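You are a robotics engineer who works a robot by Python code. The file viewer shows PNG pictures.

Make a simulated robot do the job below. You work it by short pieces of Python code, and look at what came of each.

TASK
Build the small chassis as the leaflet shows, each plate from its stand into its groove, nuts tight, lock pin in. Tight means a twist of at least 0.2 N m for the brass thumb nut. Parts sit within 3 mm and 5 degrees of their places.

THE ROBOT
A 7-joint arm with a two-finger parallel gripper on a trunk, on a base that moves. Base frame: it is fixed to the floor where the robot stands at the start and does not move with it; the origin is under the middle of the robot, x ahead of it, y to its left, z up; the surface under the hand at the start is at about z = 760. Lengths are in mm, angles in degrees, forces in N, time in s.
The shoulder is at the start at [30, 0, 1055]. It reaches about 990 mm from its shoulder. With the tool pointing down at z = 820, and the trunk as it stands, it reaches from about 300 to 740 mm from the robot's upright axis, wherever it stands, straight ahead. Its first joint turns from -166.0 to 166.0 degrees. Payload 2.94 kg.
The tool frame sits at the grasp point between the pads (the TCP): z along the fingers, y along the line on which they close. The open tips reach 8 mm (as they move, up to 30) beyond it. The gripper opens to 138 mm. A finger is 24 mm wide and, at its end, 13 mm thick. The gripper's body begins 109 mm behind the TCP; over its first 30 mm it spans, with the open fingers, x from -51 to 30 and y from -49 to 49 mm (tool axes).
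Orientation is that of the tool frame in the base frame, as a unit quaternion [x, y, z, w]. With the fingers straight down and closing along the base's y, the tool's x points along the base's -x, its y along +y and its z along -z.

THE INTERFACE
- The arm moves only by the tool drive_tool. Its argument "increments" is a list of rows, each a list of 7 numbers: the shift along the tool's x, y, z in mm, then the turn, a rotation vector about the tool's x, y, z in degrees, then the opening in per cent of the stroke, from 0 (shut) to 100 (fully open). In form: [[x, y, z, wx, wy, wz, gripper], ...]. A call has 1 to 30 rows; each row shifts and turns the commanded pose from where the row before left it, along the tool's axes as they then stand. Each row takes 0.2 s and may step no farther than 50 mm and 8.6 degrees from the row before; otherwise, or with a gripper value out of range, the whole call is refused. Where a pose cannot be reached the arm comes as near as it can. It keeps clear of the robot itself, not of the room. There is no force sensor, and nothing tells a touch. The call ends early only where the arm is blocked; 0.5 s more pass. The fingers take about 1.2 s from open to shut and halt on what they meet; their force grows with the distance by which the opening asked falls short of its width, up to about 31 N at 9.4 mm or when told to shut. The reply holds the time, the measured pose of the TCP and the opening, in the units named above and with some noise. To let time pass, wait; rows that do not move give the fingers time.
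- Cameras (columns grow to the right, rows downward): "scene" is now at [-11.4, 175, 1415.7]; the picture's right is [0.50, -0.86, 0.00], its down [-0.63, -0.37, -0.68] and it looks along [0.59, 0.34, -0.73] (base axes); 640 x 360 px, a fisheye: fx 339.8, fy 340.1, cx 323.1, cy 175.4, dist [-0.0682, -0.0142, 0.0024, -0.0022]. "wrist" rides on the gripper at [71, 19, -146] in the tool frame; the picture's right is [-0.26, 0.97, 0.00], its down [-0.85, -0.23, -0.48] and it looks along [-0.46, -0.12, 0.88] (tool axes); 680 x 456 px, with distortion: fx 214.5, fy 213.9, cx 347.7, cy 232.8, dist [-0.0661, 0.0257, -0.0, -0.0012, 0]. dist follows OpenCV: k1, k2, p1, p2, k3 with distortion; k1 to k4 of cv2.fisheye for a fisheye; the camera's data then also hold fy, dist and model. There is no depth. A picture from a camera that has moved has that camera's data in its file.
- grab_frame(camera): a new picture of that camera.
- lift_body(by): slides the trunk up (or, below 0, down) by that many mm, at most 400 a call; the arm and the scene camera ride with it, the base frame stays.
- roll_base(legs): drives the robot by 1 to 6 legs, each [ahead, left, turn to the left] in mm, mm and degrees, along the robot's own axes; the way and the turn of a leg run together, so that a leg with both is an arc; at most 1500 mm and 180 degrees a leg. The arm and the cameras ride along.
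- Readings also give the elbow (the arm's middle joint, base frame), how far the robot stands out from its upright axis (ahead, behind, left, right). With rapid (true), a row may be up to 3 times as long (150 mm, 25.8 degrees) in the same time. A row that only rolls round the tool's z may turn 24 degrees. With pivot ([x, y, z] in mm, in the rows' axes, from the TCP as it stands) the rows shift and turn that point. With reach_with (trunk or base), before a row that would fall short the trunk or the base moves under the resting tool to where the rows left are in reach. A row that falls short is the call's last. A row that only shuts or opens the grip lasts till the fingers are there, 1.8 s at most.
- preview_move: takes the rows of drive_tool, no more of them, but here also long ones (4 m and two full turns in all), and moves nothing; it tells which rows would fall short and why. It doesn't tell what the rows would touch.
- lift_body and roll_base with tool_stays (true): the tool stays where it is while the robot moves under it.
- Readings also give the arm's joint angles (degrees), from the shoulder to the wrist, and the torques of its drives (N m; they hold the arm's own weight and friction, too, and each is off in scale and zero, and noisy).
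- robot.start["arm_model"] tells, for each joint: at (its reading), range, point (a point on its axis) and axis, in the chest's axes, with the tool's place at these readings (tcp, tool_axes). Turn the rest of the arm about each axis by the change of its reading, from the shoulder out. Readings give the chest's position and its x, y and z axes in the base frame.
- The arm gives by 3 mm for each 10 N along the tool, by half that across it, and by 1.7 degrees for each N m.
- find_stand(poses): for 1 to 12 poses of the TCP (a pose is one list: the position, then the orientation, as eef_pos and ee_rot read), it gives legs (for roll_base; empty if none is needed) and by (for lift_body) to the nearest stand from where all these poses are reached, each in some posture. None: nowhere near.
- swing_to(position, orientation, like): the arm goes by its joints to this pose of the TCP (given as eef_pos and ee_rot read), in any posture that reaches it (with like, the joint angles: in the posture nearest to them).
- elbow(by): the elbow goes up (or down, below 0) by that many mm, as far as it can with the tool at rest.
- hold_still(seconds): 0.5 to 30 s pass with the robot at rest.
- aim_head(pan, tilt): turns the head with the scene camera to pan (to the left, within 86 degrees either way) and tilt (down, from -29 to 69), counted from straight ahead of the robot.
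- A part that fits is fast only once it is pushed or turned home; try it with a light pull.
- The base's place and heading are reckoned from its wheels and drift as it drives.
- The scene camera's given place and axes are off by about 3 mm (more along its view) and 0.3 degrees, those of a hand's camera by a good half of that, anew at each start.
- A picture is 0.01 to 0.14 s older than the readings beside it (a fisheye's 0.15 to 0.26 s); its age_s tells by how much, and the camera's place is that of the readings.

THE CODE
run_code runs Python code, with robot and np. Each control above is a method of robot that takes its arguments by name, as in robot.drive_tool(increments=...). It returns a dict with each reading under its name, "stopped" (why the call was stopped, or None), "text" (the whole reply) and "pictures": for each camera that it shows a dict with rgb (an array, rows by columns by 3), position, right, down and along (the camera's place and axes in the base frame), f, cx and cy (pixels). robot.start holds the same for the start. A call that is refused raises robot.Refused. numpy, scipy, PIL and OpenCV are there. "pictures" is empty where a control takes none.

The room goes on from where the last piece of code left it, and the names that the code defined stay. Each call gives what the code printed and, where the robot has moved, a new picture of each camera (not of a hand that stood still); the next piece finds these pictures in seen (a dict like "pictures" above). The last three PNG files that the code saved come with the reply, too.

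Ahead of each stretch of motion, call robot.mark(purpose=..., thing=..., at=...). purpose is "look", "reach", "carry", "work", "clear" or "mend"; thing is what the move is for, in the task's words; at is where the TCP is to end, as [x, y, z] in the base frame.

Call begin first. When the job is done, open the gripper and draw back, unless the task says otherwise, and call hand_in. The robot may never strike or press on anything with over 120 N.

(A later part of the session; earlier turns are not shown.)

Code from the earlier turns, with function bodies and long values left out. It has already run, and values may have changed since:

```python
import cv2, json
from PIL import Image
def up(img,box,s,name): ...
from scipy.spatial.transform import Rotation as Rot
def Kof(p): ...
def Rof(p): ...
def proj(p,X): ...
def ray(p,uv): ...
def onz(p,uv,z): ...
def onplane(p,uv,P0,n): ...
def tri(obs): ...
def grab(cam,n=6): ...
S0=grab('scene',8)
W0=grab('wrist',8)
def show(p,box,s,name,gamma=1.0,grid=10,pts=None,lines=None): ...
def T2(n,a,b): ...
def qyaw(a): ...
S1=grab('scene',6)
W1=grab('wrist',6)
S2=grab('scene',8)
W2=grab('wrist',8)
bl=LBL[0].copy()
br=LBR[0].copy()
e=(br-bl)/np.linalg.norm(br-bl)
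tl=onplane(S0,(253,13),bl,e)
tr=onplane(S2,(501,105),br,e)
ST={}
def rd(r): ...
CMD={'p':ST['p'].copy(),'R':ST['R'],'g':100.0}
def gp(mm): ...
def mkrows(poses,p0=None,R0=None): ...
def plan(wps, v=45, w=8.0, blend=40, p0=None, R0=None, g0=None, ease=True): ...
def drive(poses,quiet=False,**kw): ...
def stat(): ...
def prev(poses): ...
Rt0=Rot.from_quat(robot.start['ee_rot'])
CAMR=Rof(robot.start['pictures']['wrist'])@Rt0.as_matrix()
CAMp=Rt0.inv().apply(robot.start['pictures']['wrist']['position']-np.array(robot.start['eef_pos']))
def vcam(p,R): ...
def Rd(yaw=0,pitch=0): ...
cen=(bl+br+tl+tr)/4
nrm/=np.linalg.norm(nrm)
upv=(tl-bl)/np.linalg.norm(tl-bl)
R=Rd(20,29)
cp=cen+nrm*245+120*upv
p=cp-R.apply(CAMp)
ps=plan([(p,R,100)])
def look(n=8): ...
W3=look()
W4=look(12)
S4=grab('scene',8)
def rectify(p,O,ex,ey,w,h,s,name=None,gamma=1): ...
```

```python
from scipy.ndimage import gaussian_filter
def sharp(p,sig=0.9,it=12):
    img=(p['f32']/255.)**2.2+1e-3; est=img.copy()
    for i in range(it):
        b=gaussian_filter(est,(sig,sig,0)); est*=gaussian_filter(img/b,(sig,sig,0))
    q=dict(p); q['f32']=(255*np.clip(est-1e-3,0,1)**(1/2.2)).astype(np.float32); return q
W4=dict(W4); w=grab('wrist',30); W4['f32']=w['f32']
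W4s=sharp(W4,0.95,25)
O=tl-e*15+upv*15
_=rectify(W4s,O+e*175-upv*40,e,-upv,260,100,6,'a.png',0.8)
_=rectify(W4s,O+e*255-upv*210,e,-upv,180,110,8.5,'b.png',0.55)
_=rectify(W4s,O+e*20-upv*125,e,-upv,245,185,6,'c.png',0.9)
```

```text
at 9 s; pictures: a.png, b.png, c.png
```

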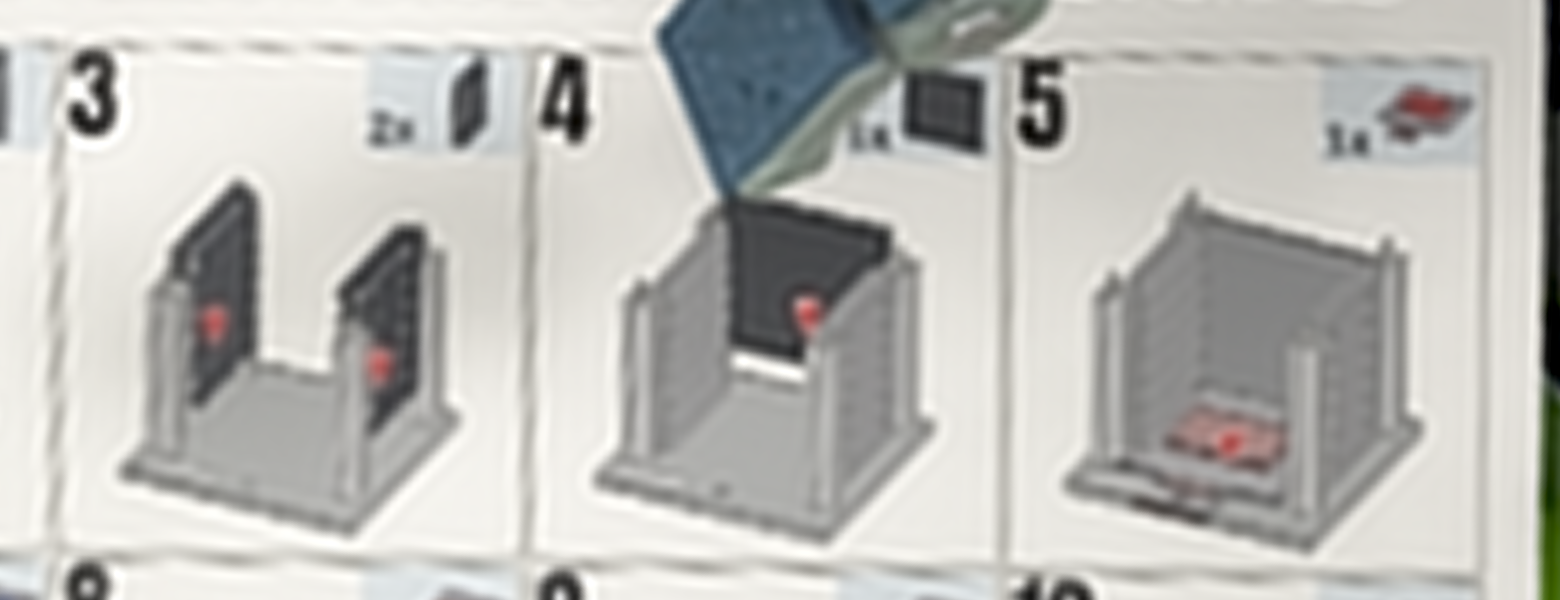

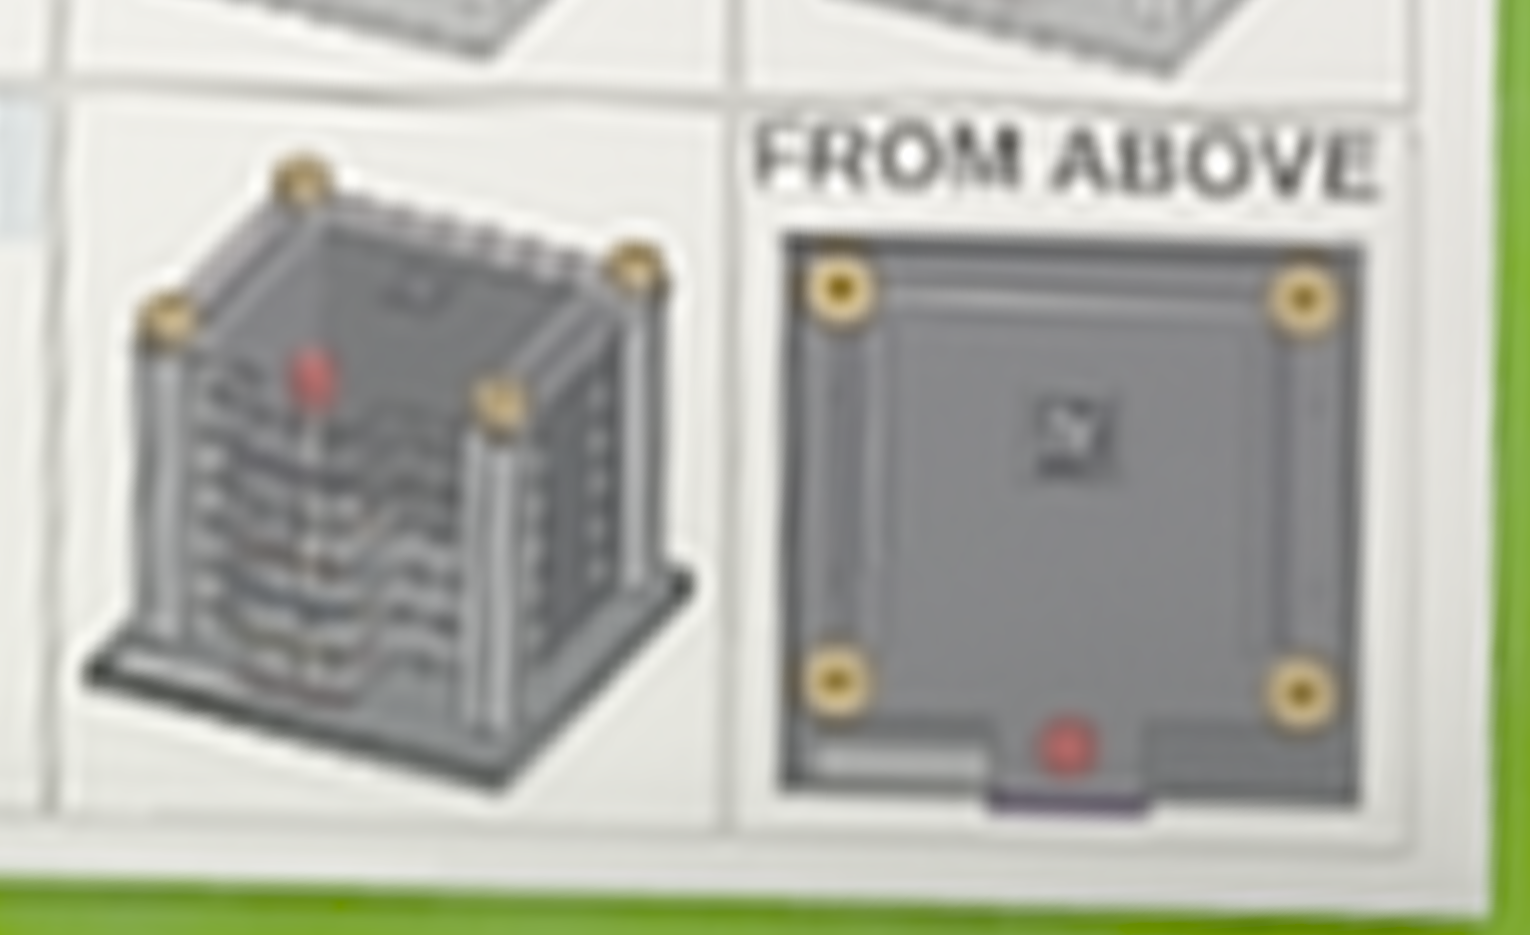

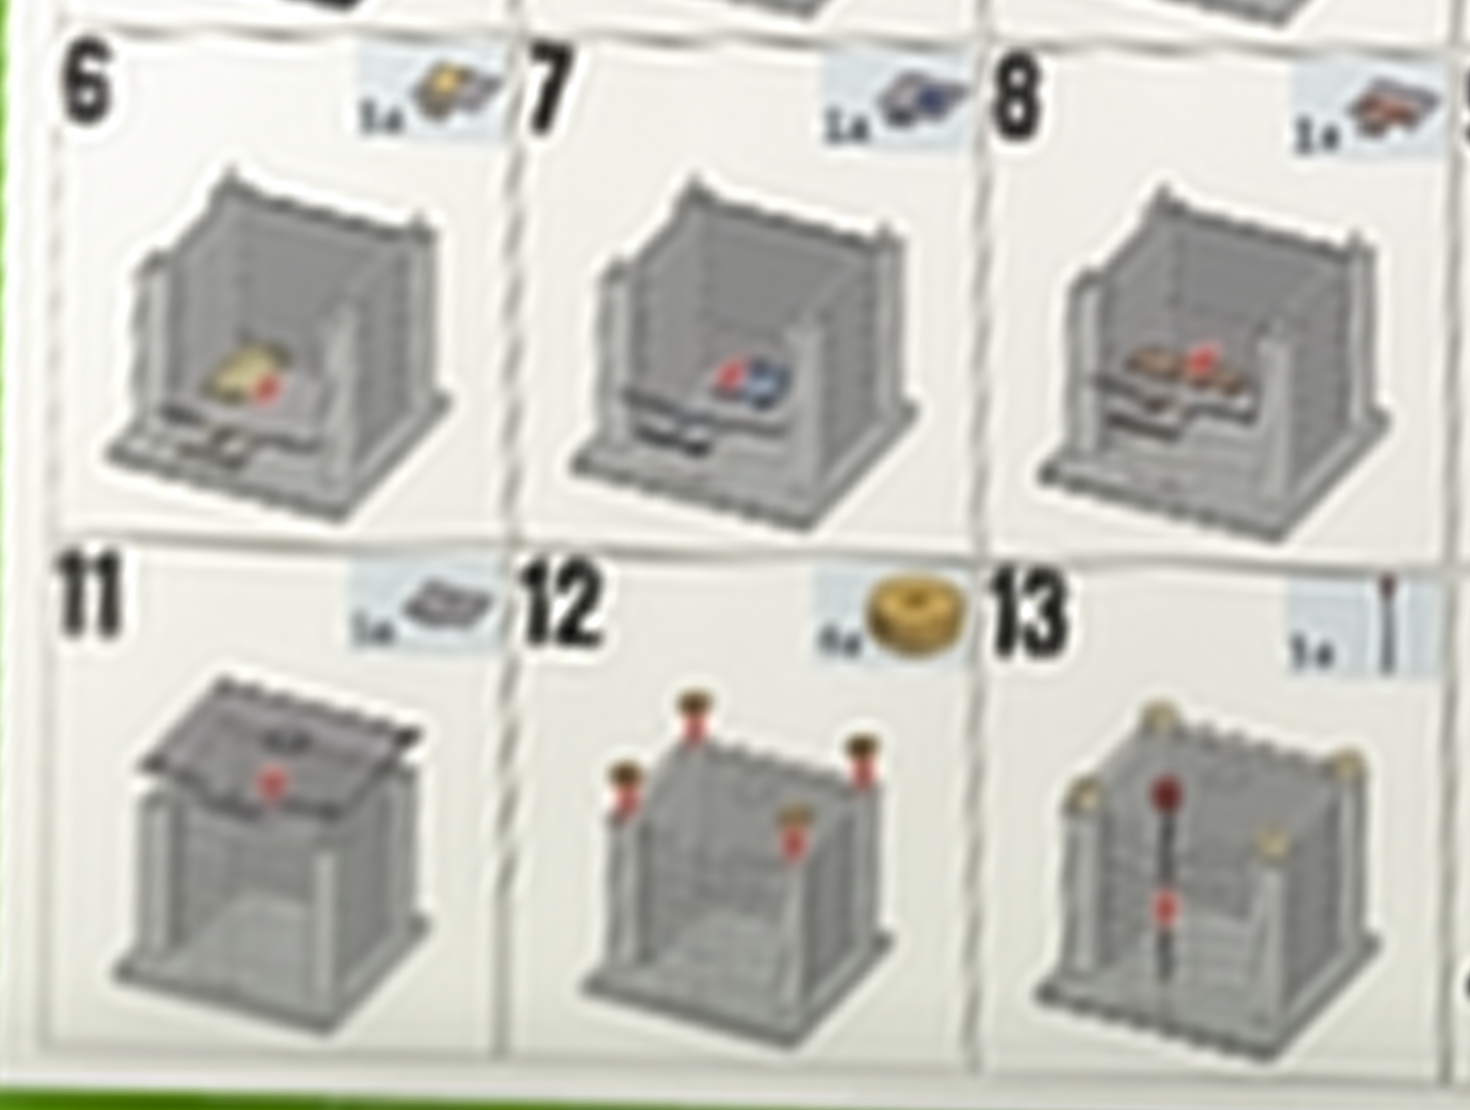

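```python
W0['tp']=np.array(robot.start['eef_pos']); W0['tR']=Rt0
W1['tp']=np.array([316.0, 294.9, 1109.1]); W1['tR']=Rot.from_quat([0.0, 1.0, 0.0, 0.001])
for w in [W0,W1,W2,W3,W4]:
    Rt=Rot.from_matrix(Rof(w).T@CAMR)
    print(Rt.inv().apply(w['position']-w['tp']),(w['tR'].inv()*Rt).as_rotvec(degrees=True), w['tR'].inv().apply(w['position']-w['tp']))
for s in [S0,S1,S2,S4]: print(s['position'],s['right'].tolist(),s['along'].tolist())
print(ST['r']['eef_pos'],ST['r']['ee_rot'])
show(sharp(W2,0.9,10),(260,115,420,295),7,'a.png',1,10)
show(sharp(W3,0.9,10),(190,0,410,180),6,'b.png',1,10)
show(sharp(S4,0.8,10),(305,170,445,325),8,'c.png',1,10)
```

```text
[  71.71   17.7  -145.74] [-0.  0. -0.] [  71.71   17.7  -145.74]
[  71.82   19.18 -147.16] [-0.03 -0.02 -0.09] [  71.91   19.   -147.14]
[  72.16   16.92 -147.71] [-0.09 -0.28  0.02] [  72.86   16.71 -147.39]
[  70.81   18.01 -145.68] [-0.13 -0.26 -0.06] [  71.49   17.59 -145.4 ]
[  68.8    17.91 -147.6 ] [-0.01 -0.09 -0.08] [  69.06   17.79 -147.49]
[ -11.4  175.  1415.7] [0.5042, -0.8636, 0.0] [0.5871, 0.3428, -0.7334]
[ -11.4  175.1 1515.9] [0.5042, -0.8636, 0.0] [0.5871, 0.3428, -0.7334]
[  -9.2  622.3 1515.9] [0.4998, -0.8661000000000001, -0.00020000000000000004] [0.5888, 0.33999999999999997, -0.7333]
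[  -9.4  622.6 1515.9] [0.4999000000000001, -0.8661000000000001, -0.00010000000000000002] [0.5888999999999999, 0.33990000000000004, -0.7332]
[766.3, 753.8, 1029.7] [-0.167, 0.953, 0.045, 0.248]
at 9 s; pictures: a.png, b.png, c.png
```

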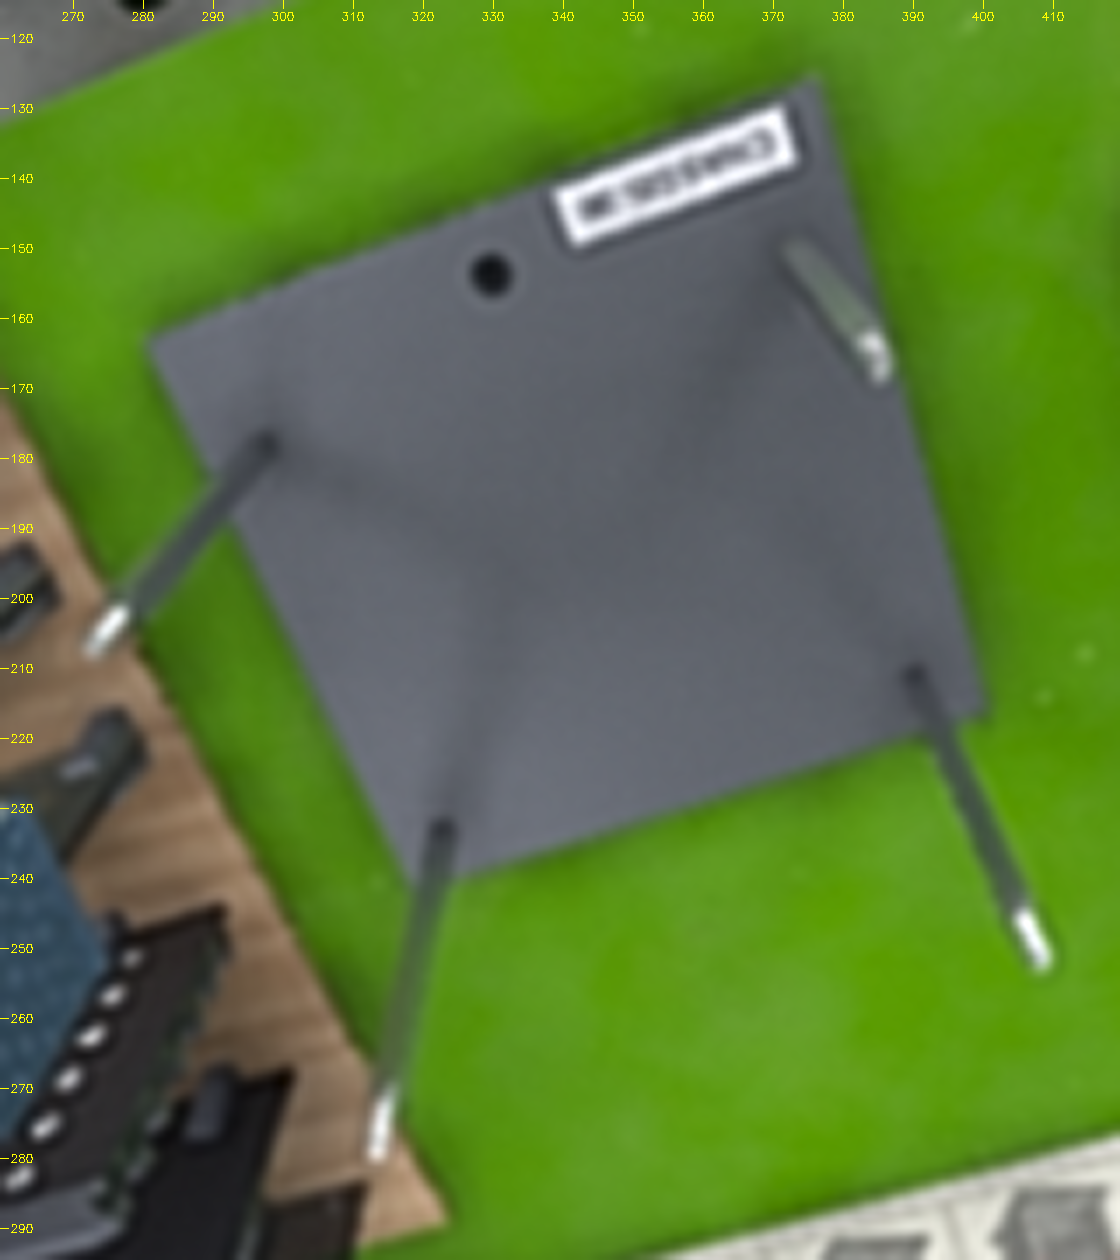

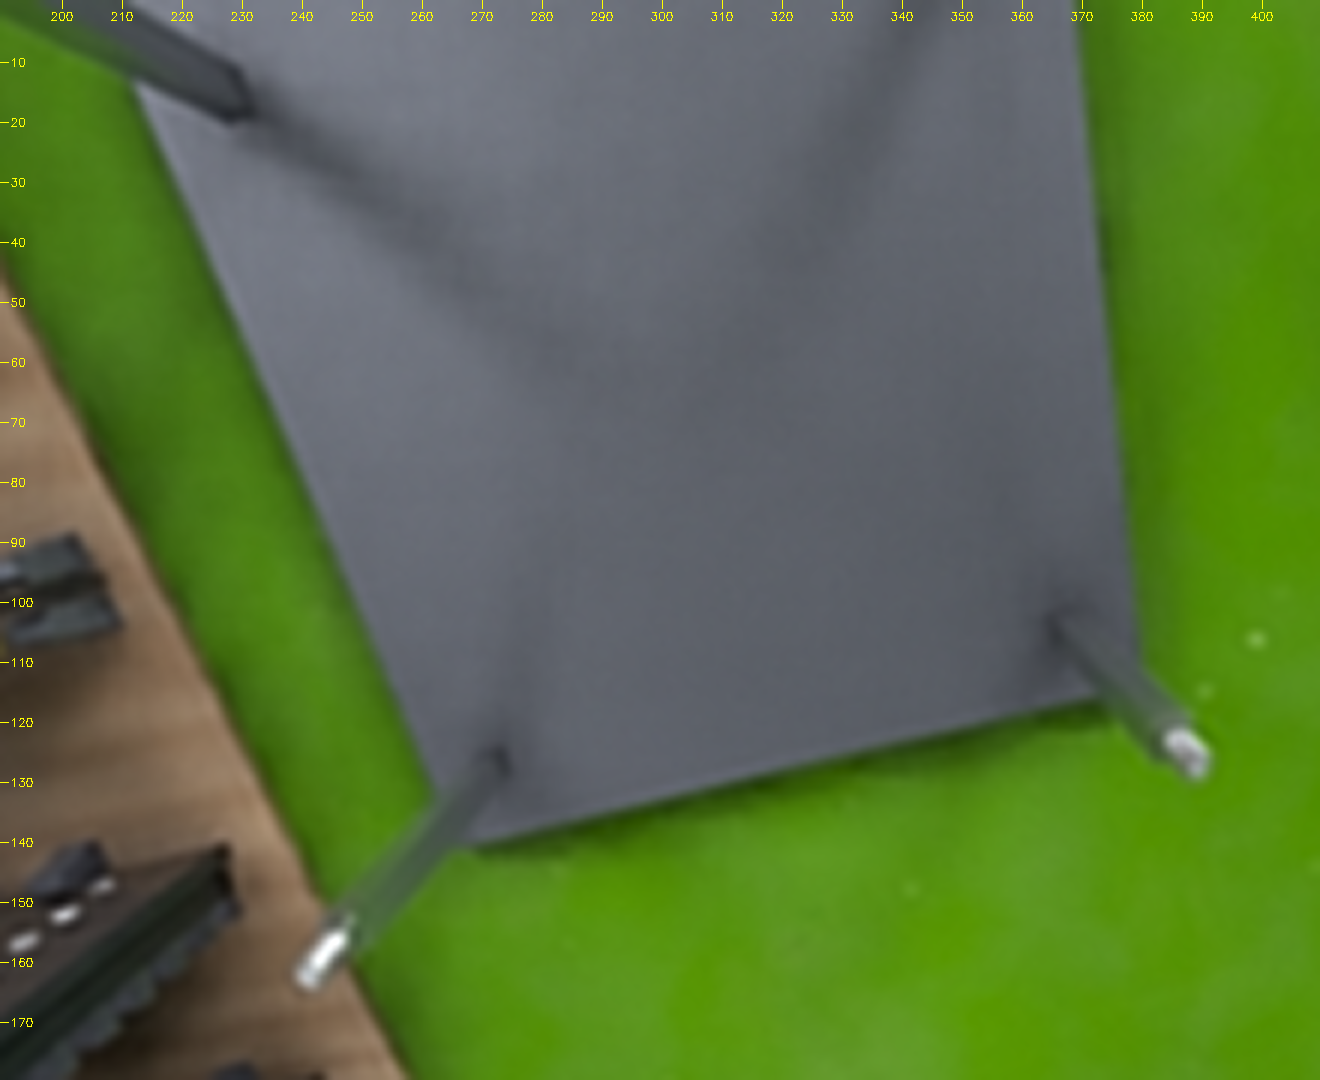

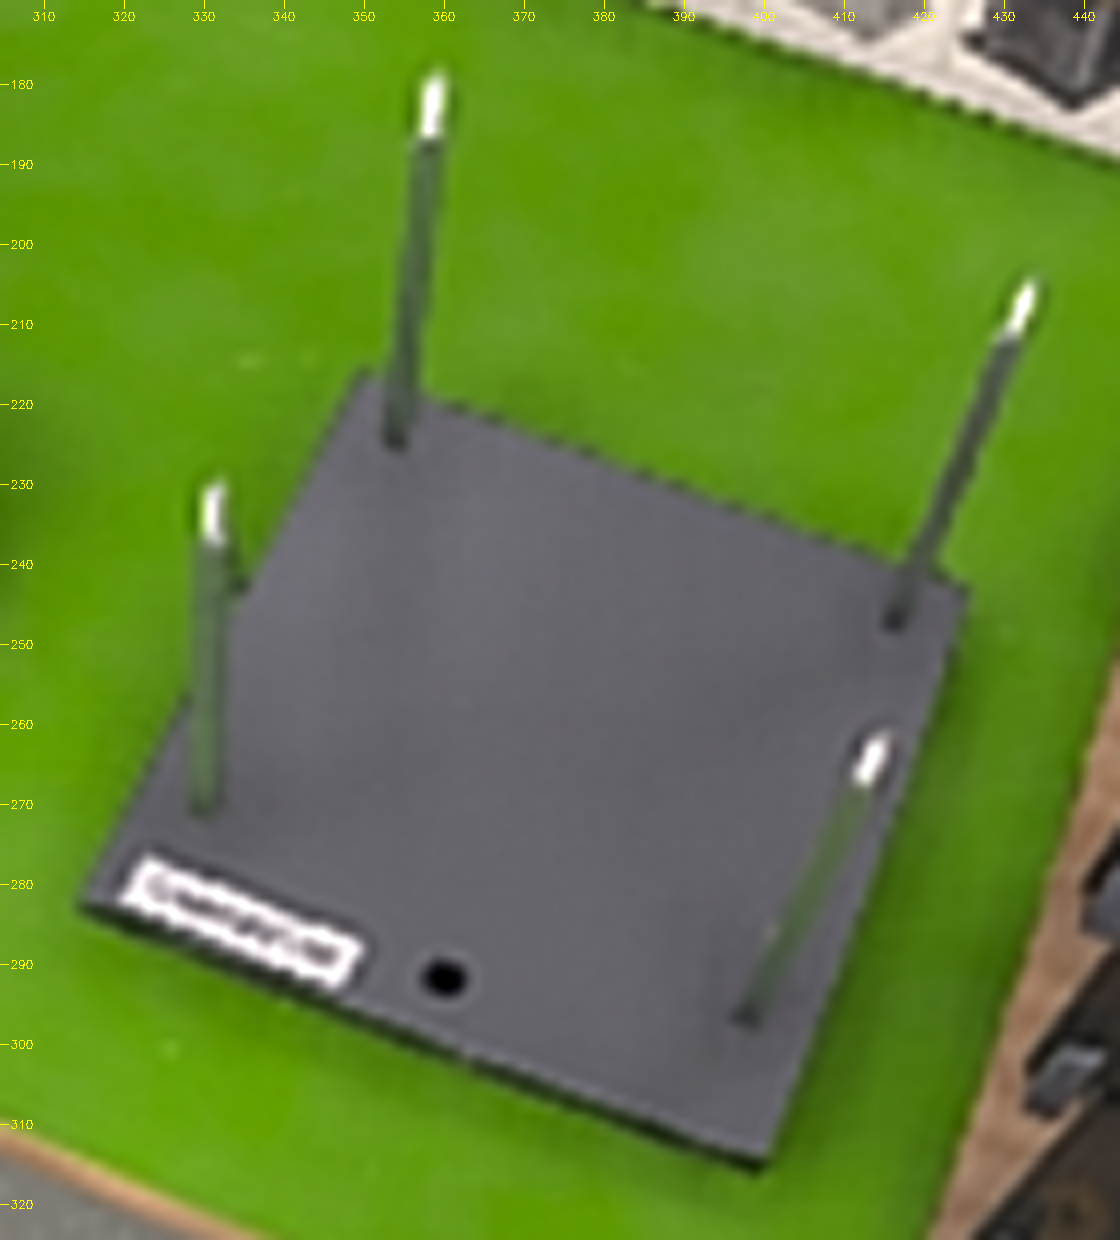

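```python
def px(box0,s,X,Y): return np.array([box0[0]+(X+.5)/s-.5,box0[1]+(Y+.5)/s-.5])
a=lambda X,Y:px((260,115),7,X,Y); b=lambda X,Y:px((190,0),6,X,Y); c=lambda X,Y:px((305,170),8,X,Y)
F={'cFR':[(W2,a(148,346)),(S4,c(768,1162))],'cFL':[(W2,a(820,73)),(S4,c(78,903))],'cBL':[(W2,a(990,716)),(S4,c(362,370))],'hole':[(W2,a(492,274.5)),(S4,c(445,979))],
'bFR':[(W2,a(268,441)),(W3,b(240,95)),(S4,c(748,1019))],'bBR':[(W2,a(443,826)),(W3,b(500,762)),(S4,c(894,622))],'bBL':[(W2,a(914,675)),(W3,b(1058,622)),(S4,c(396,440))],'bFL':[(W2,a(792,250)),(S4,c(203,812))],
'tFR':[(W2,a(95,648)),(S4,c(879,738))],'tBR':[(W2,a(377,1154)),(W3,b(310,978)),(S4,c(1030,285))],'tBL':[(W2,a(1042,961)),(W3,b(1196,766)),(S4,c(435,77))],'tFL':[(W2,a(881,372)),(S4,c(216,488))]}
for k,v in F.items(): print(k,*tri(v))
print('pin',*tri([(S2,(593.5,220)),(W2,(162,366)),(S0,(469.5,128))]))
print('lid TL',*tri([(S2,(482,177.5)),(W2,(301.5,334))]))
print('back TL',*tri([(S2,(477,200.5)),(W2,(288,310))]))
print('back TR',*tri([(S2,(531,220)),(W2,(228,324))]))
d=lambda X,Y:px((410,170),6,X,Y); f=lambda X,Y:px((60,130),5,X,Y)
for n,s_,w_ in [('P1',(1028,640),(361,907)),('P2',(1118,668),(254,940)),('P3',(1030,482),(494,1012)),('P4',(1117,515),(392,1040))]:
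    print(n,*tri([(S2,d(*s_)),(W2,f(*w_))]))
print('nut4',*tri([(S2,d(178,912)),(W2,f(931,267))]))
for n,s_,w_ in [('blueL',(368,795),(610,393)),('blueR',(535,843),(445,455)),('whiteL',(408,623),(743,562)),('whiteR',(568,670),(588,618)),('redL',(790,728),(385,703)),('redR',(912,762),(250,748)),('orL',(805,586),(508,820)),('orR',(922,625),(383,858)),('purL',(770,895),(232,557)),('purR',(893,925),(77,612)),('yelR',(594,514),(705,760))]:
    print(n,*tri([(S2,d(*s_)),(W2,f(*w_))]))
show(S2,(500,60,640,260),6,'a.png',0.6,10)
```

```text
cFR [293.11 593.11 777.57] [array([-0.3,  0.6]), array([-0.6,  0.2])]
cFL [272.88 811.   779.27] [array([-0.5,  0.4]), array([-0.5, -0.1])]
cBL [481.04 824.89 792.19] [array([-0.1,  0.1]), array([-0.2,  0. ])]
hole [301.01 703.85 784.51] [array([-0.4,  0.5]), array([-0.5,  0.1])]
bFR [332.76 618.86 775.5 ] [array([0.3, 0.8]), array([-1.5,  0.1]), array([-1.1,  0.5])]
bBR [480.9  630.51 779.03] [array([0.8, 0.8]), array([-1.4,  0. ]), array([-0.6,  0.7])]
bBL [465.44 803.69 783.75] [array([0.2, 0.9]), array([ 0.1, -0.6]), array([-0.2,  0.6])]
bFL [318.1  793.18 780.29] [array([-0.1,  0.1]), array([-0.2, -0. ])]
tFR [330.57 619.66 958.81] [array([-0.1,  0.4]), array([-0.3,  0.2])]
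tBR [480.66 630.99 956.8 ] [array([0.8, 0.6]), array([-1.3,  0.4]), array([-0.3,  0.7])]
tBL [465.63 804.41 959.29] [array([0.6, 1. ]), array([ 0.6, -0.7]), array([0.3, 0.8])]
tFL [317.37 792.14 960.89] [array([ 0., -0.]), array([0., 0.])]
pin [644.92 169.89 966.95] [array([-0.3,  1.8]), array([0.1, 2.1]), array([-0.1, -0.1])]
lid TL [645.38 537.58 938.58] [array([-0.2,  1. ]), array([0.2, 1.1])]
back TL [570.44 533.74 930.54] [array([-0.4,  1. ]), array([0.1, 1.2])]
back TR [580.96 376.03 930.94] [array([-0.6,  1.5]), array([0. , 1.8])]
P1 [481.4  187.73 932.38] [array([-0.2,  0.5]), array([-0.1,  0.6])]
P2 [486.48 124.94 932.7 ] [array([-0.3,  0.6]), array([-0.1,  0.7])]
P3 [561.41 193.52 931.8 ] [array([-0.3,  0.8]), array([-0.1,  1. ])]
P4 [564.69 132.4  933.51] [array([-0.3,  0.8]), array([-0.1,  1. ])]
nut4 [310.45 501.21 785.32] [array([-1.2,  0.7]), array([-0.5,  1.3])]
blueL [293.48 485.26 963.47] [array([-0.7,  0.6]), array([-0.3,  1.1])]
blueR [296.9  423.62 966.44] [array([-0.9,  0.9]), array([-0.4,  1.4])]
whiteL [357.5  490.93 963.24] [array([-0.8,  0.8]), array([-0.3,  1.3])]
whiteR [361.46 429.22 966.84] [array([-0.8,  1. ]), array([-0.3,  1.4])]
redL [374.   331.33 965.37] [array([-0.7,  1. ]), array([-0.3,  1.4])]
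redR [377.61 271.12 967.59] [array([-0.7,  1.1]), array([-0.4,  1.6])]
orL [434.48 334.99 964.48] [array([-0.6,  1. ]), array([-0.2,  1.3])]
orR [437.82 274.57 966.05] [array([-0.5,  1. ]), array([-0.2,  1.3])]
purL [310.38 323.43 962.94] [array([-0.9,  1.1]), array([-0.4,  1.6])]
purR [313.31 264.96 967.11] [array([-0.7,  0.9]), array([-0.4,  1.3])]
yelR [425.07 433.69 968.14] [array([-0.5,  0.8]), array([-0.1,  1.1])]
at 9 s; pictures: a.png
```

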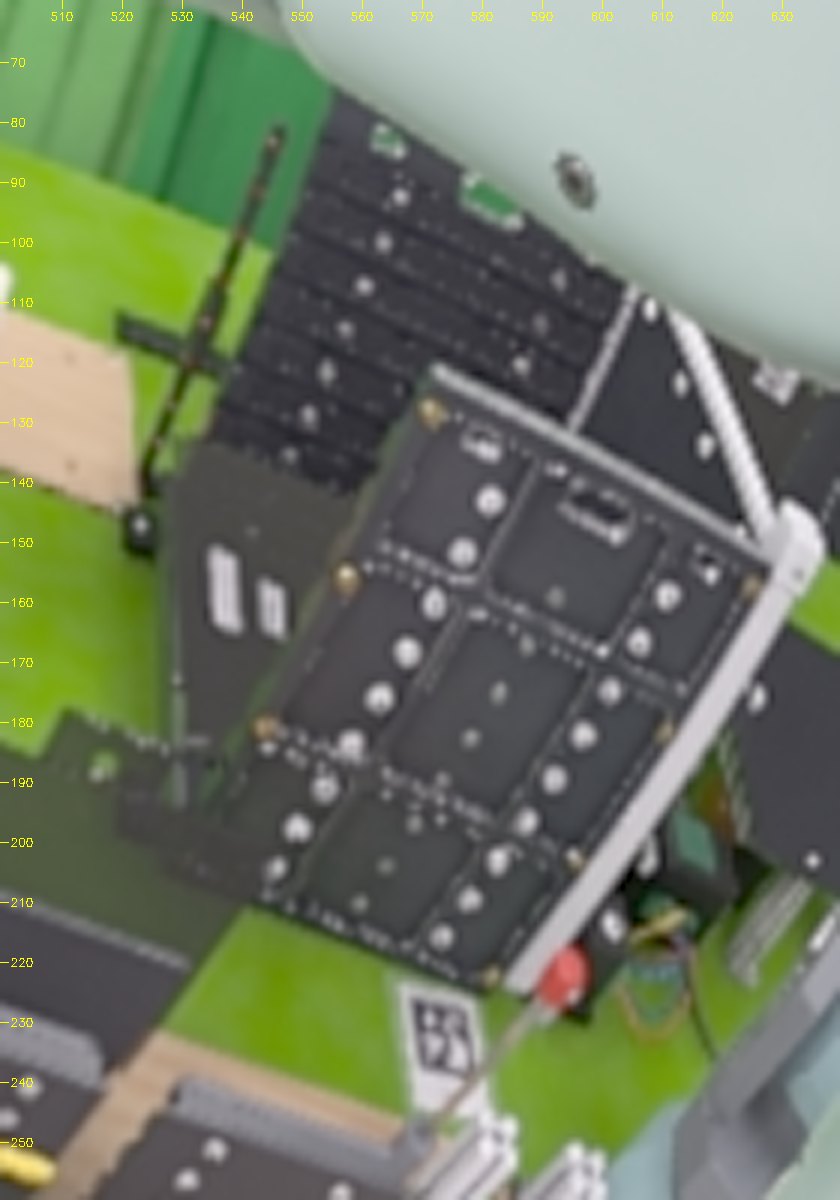

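```python
CAMp=np.array([71.0,18.2,-146.6])
SAMP=[]
def look(n=8):
    w=grab('wrist',n); w['ep']=ST['p'].copy(); w['eR']=ST['R']; w['gap']=ST['gap']; w['cmd']=(CMD['p'].copy(),CMD['R']); w['q']=ST['r']['joint angles']
    w['tR']=Rot.from_matrix(Rof(w).T@CAMR); w['tp']=w['position']-w['tR'].apply(CAMp); SAMP.append(w)
    print('cam-tcp',w['tp'],'d',w['tp']-CMD['p'],'dR',(w['tR']*CMD['R'].inv()).as_rotvec(degrees=True))
    return w
robot.mark(purpose='reach',thing='first post',at=[481,188,912])
ps=plan([([560,420,1085],Rd(8,6),55),([483,200,1040],Rd(4.5),gp(42)),([481,188,985],Rd(4.5),gp(42))],blend=[80,40])
print([p[0].round().tolist() for p in ps])
k=10
drive(ps[:k]); W5=look(); 
drive(ps[k:]); W6=look(12); S6=grab('scene',6)
show(W5,(0,0,680,456),2,'a.png',0.7,40)
show(sharp(W6,0.9,10),(230,130,450,340),6,'b.png',1,10)
```

```text
[[756.0, 735.0, 1034.0], [733.0, 699.0, 1040.0], [711.0, 663.0, 1046.0], [688.0, 626.0, 1052.0], [666.0, 590.0, 1058.0], [643.0, 554.0, 1063.0], [621.0, 518.0, 1069.0], [598.0, 481.0, 1075.0], [577.0, 444.0, 1078.0], [558.0, 406.0, 1078.0], [542.0, 367.0, 1074.0], [528.0, 328.0, 1066.0], [514.0, 288.0, 1058.0], [500.0, 248.0, 1050.0], [487.0, 210.0, 1039.0], [482.0, 193.0, 1006.0], [481.0, 188.0, 985.0]]
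t 11.9 p [ 556.3  405.9 1078.5] dp [-2.09 -0.48  0.55] dR [-0.04 -0.32  0.12] gap 74.1 q [13.8, 22.9, 11.5, 93.9, -3.8, 57.8, -9.9] tq [-0.14, -15.83, 0.18, -7.59, -0.07, -0.06, 0.01] chest [0.8, 448.0, 1155.5]
cam-tcp [ 555.68  406.64 1078.36] d [-2.72  0.26  0.41] dR [ 0.15 -0.56  0.22]
t 13.8 p [481.4 185.8 984. ] dp [ 0.4 -2.2 -1. ] dR [ 0.24 -0.33 -0.03] gap 41.9 q [34.7, 32.5, 6.3, 94.9, -3.9, 52.8, -31.9] tq [-0.2, -18.19, 0.19, -6.56, -0.08, -0.05, -0.04] chest [0.8, 447.8, 1155.3]
cam-tcp [481.42 185.15 983.98] d [ 0.42 -2.85 -1.02] dR [ 0.28 -0.34  0.15]
at 14 s; pictures: scene, wrist, a.png, b.png
```

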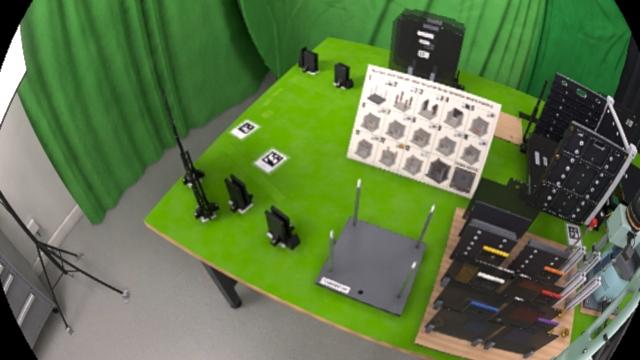

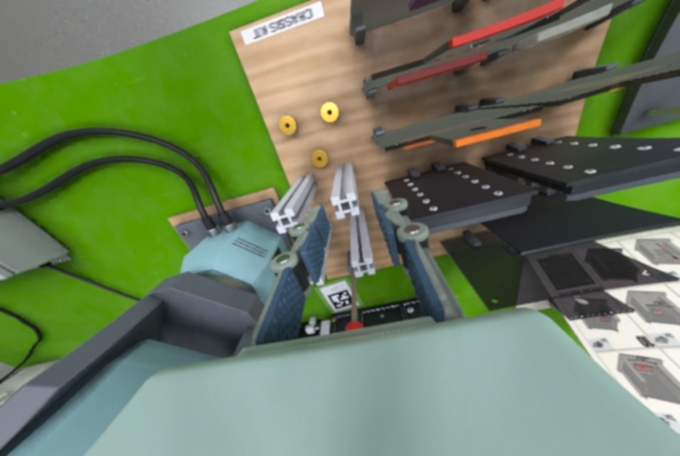

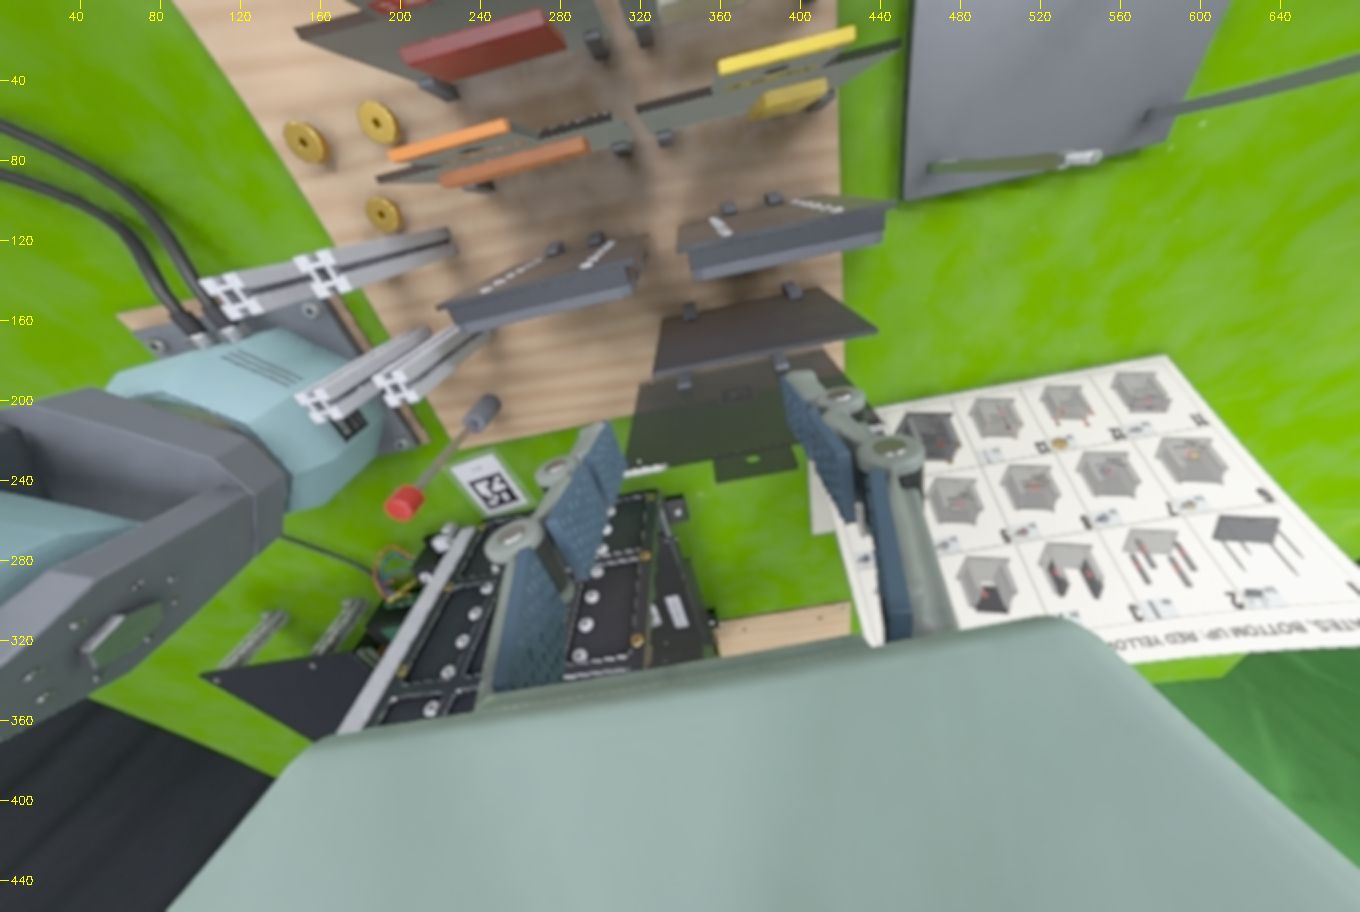

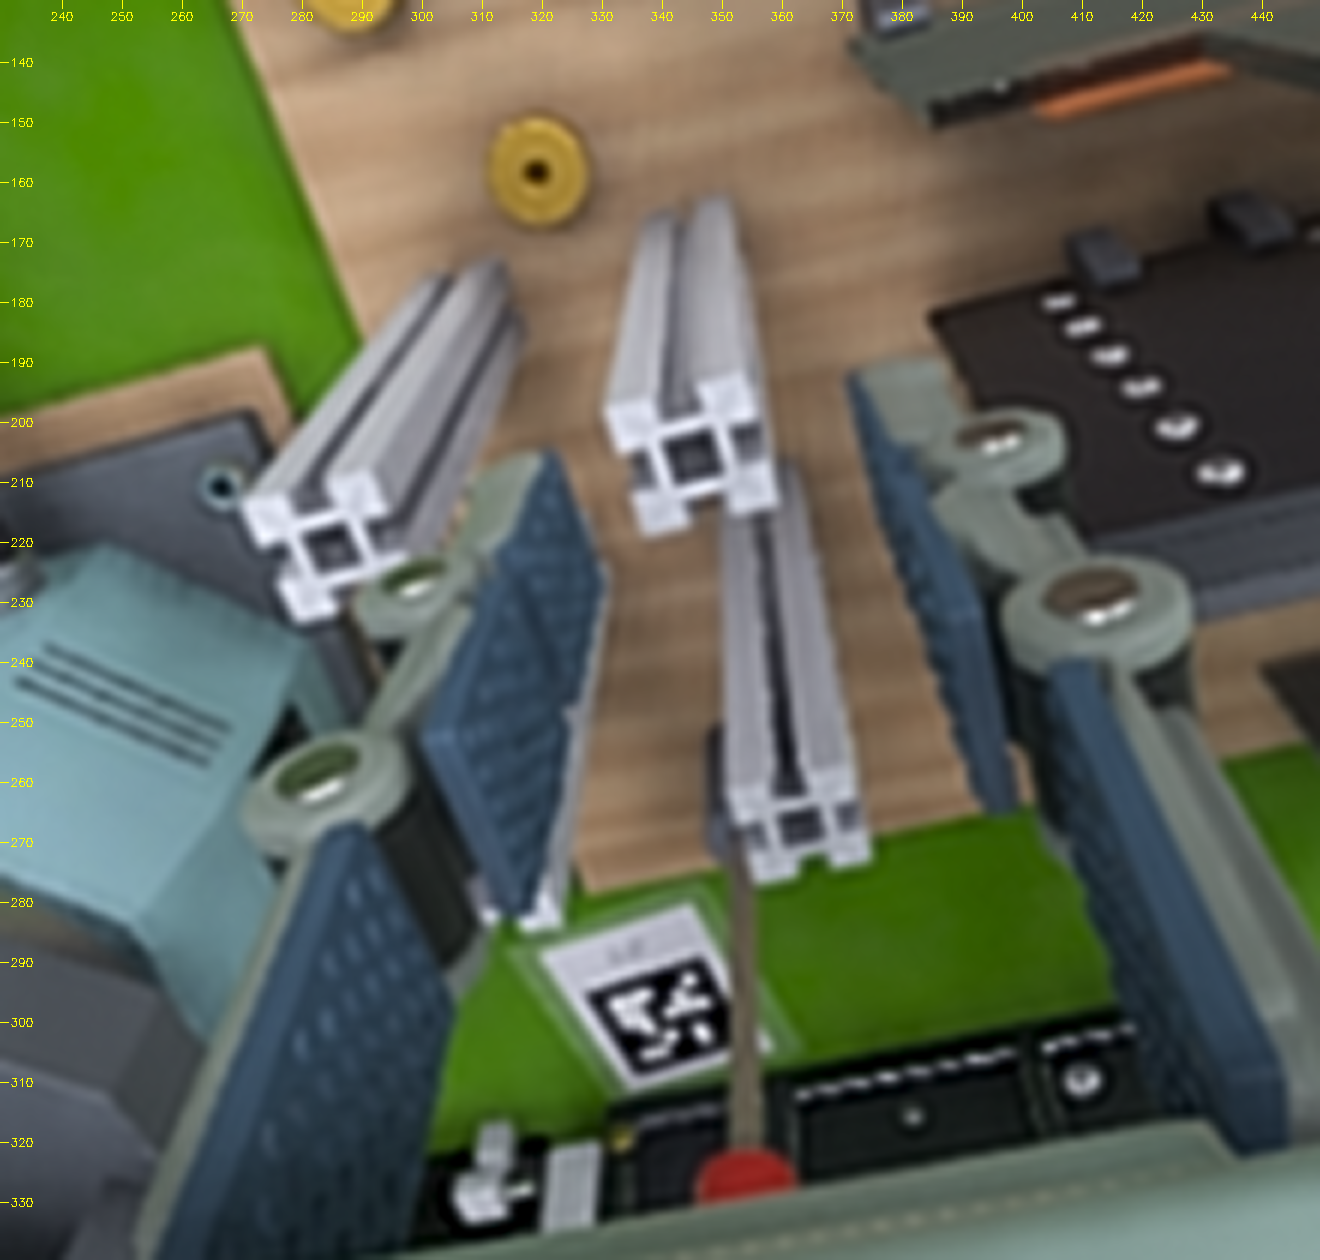

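```python
from scipy.optimize import least_squares
from scipy.ndimage import map_coordinates
V={'S0':S0,'S1':S1,'S2':S2,'S4':S4,'S6':S6,'W0':W0,'W1':W1,'W2':W2,'W3':W3,'W4':W4,'W5':W5,'W6':W6}
for k,v in V.items(): v['name']=k; v['stand']=0 if k in('S0','S1','W0','W1') else 1; v['cam']=k[0]
CAL={'W':np.zeros(6),'S':np.zeros(6),'st':{0:np.zeros(3),1:np.zeros(3)}}
def cv(v,cal=None,extra=None):
    cal=cal or CAL; c=cal[v['cam']]; M=Rof(v); pos=np.array(v['position'])+M.T@c[:3]
    M=Rot.from_rotvec(c[3:6],degrees=True).as_matrix()@M
    s=cal['st'].get(v['stand'],np.zeros(3)); Z=Rot.from_euler('z',s[2],degrees=True).as_matrix(); C=np.array([400,450,0.])
    pos=Z@(pos-C)+C+np.r_[s[:2],0]; M=M@Z.T
    if extra is not None:
        pos=pos+extra[:3]; M=M@Rot.from_rotvec(extra[3:],degrees=True).as_matrix().T
    q=dict(v); q.update(position=pos,right=M[0],down=M[1],along=M[2]); return q
def gray(v):
    if 'g' not in v: v['g']=(v['f32']@np.array([.4,.3,.3])).astype(np.float32)
    return v['g']
def rgray(p,P,ex,ey,h,s):
    n=int(h*s); t=np.arange(-n,n+1)/s; U,Vv=np.meshgrid(t,t)
    uv=proj(p,np.asarray(P)+U[...,None]*ex+Vv[...,None]*ey).astype(np.float32)
    return cv2.remap(p['g'],uv[...,0],uv[...,1],cv2.INTER_CUBIC,borderMode=cv2.BORDER_REPLICATE)
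def jac(p,P,ex,ey):
    return np.stack([proj(p,P+ex)-proj(p,P),proj(p,P+ey)-proj(p,P)],1)
def ablur(im,C):
    w,U=np.linalg.eigh(C); w=np.maximum(w,0.1); C=U@np.diag(w)@U.T; n=int(3*np.sqrt(w.max()))+1
    t=np.arange(-n,n+1); X,Y=np.meshgrid(t,t); Ci=np.linalg.inv(C); K=np.exp(-.5*(Ci[0,0]*X*X+2*Ci[0,1]*X*Y+Ci[1,1]*Y*Y)); K/=K.sum()
    return cv2.filter2D(im,-1,K.astype(np.float32),borderType=cv2.BORDER_REPLICATE)
def match(P,h,ref,others,ex=np.array([1.,0,0]),ey=np.array([0,1.,0]),srch=9,s=3,tiles=None):
    P=np.asarray(P,float); out={}; gray(V[ref]); pr=cv(V[ref]); out[ref]=proj(pr,P)
    A=rgray(pr,P,ex,ey,h+6,s); Ja=np.linalg.inv(jac(pr,P,ex,ey))*s; Ca=Ja@Ja.T*0.9**2; row=[]
    m=int(6*s); row.append(A[m:-m,m:-m]); sc={}
    for o in others:
        gray(V[o]); po=cv(V[o]); B=rgray(po,P,ex,ey,h+srch,s); Jb=np.linalg.inv(jac(po,P,ex,ey))*s; Cb=Jb@Jb.T*0.9**2
        A2=ablur(A,Cb-Ca)[m:-m,m:-m]; B2=ablur(B,Ca-Cb)
        R=cv2.matchTemplate(B2,A2,cv2.TM_CCOEFF_NORMED); j,i=np.unravel_index(R.argmax(),R.shape); sc[o]=round(float(R.max()),2)
        row.append(B[j:j+A2.shape[0],i:i+A2.shape[1]])
        if 0<i<R.shape[1]-1 and 0<j<R.shape[0]-1 and R.max()>0.8:
            g=np.array([R[j,i+1]-R[j,i-1],R[j+1,i]-R[j-1,i]])/2; hx=(R[j+1,i+1]-R[j+1,i-1]-R[j-1,i+1]+R[j-1,i-1])/4
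            H=np.array([[R[j,i+1]+R[j,i-1]-2*R[j,i],hx],[hx,R[j+1,i]+R[j-1,i]-2*R[j,i]]]); dd=np.clip(-np.linalg.solve(H,g),-1,1)
            sh=(np.array([i,j])+dd-(np.array(R.shape[::-1])-1)/2)/s
            out[o]=proj(po,P+sh[0]*ex+sh[1]*ey)
    if tiles is not None: tiles.append(np.hstack([cv2.resize(x,(110,110)) for x in row]))
    return out,sc
def savetiles(tiles,name):
    w=max(t.shape[1] for t in tiles); Image.fromarray(np.clip(np.vstack([np.pad(t,((0,2),(0,w-t.shape[1]))) for t in tiles]),0,255).astype(np.uint8)).save(name)
OBS={}; PT={}; tiles=[]
def addf(name,P,h,ref,others,**kw):
    o,sc=match(P,h,ref,others,tiles=tiles,**kw); OBS[name]=o; PT[name]=tri([(cv(V[k]),uv) for k,uv in o.items()])[0] if len(o)>1 else np.array(P,float); print(name,PT[name],sc)
tg=tri([(W6,(339,297)),(W5,(246,243))])[0]; print(tg)
addf('tag0',tg,26,'W6',['W5','S0','S1','S2','S6'])
addf('tag1',tri([(W3,(524,138)),(S4,(269,161))])[0],30,'W3',['S2','S4','S6','S0','S1'])
addf('tag2',tri([(W3,(587,163)),(S4,(242,131))])[0],30,'W3',['W2','S2','S4','S6','S0','S1'])
addf('hole',[301,703.8,782],12,'W2',['W0','W1','S0','S1','S2','S4','S6'])
addf('lab1',tri([(W2,(342.5,146)),(S4,(345,289))])[0],13,'W2',['W1','S0','S1','S2','S4','S6'])
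addf('nutA',[392.5,180.8,786],18,'W6',['W5','W0','W1','S0','S1'])
addf('nutB',[451,151.8,786],18,'W6',['W5','W0','W1','S0','S1'])
addf('nutC',[398.9,116,786],18,'W6',['W5','W0','W1','S0','S1'])
addf('P1',onz(W6,(345,205.5),932),13,'W6',['W5','W0','W1','W2','S0','S2'])
addf('P2',onz(W6,(284.5,221),932),13,'W1',['W5','W0','W2','S0','S2'])
addf('P3',onz(W6,(363,267),932),13,'W6',['W5','W1','W2','S0','S2'])
savetiles(tiles,'a.png')
```

```text
[779.18 108.87 751.63]
tag0 [764.91 115.76 767.78] {'W5': 0.99, 'S0': 0.62, 'S1': 0.96, 'S2': 0.81, 'S6': 0.77}
tag1 [ 587.99 1174.26  729.04] {'S2': 0.32, 'S4': 0.38, 'S6': 0.4, 'S0': 0.11, 'S1': 0.57}
tag2 [ 650.39 1316.62  766.12] {'W2': 1.0, 'S2': 0.64, 'S4': 0.72, 'S6': 0.73, 'S0': 0.59, 'S1': 0.91}
hole [301.87 702.91 784.15] {'W0': 0.99, 'W1': 0.99, 'S0': 0.98, 'S1': 0.99, 'S2': 0.99, 'S4': 0.99, 'S6': 0.99}
lab1 [292.17 734.95 785.9 ] {'W1': 1.0, 'S0': 0.98, 'S1': 0.98, 'S2': 0.99, 'S4': 0.98, 'S6': 0.99}
nutA [392.3  184.53 789.23] {'W5': 0.65, 'W0': 0.61, 'W1': 0.41, 'S0': 0.82, 'S1': 0.81}
nutB [452.37 150.27 773.88] {'W5': 0.81, 'W0': 0.56, 'W1': 0.4, 'S0': 0.19, 'S1': 0.23}
nutC [398.9 116.  786. ] {'W5': 0.73, 'W0': 0.6, 'W1': 0.6, 'S0': 0.31, 'S1': 0.23}
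P1 [484.18 185.16 931.49] {'W5': 0.91, 'W0': 0.89, 'W1': 0.91, 'W2': 0.87, 'S0': 0.85, 'S2': 0.83}
P2 [491.62 114.15 928.94] {'W5': 0.84, 'W0': 0.94, 'W2': 0.8, 'S0': 0.7, 'S2': 0.79}
P3 [562.84 191.22 931.23] {'W5': 0.92, 'W1': 0.87, 'W2': 0.89, 'S0': 0.88, 'S2': 0.79}
at 14 s; pictures: a.png
```

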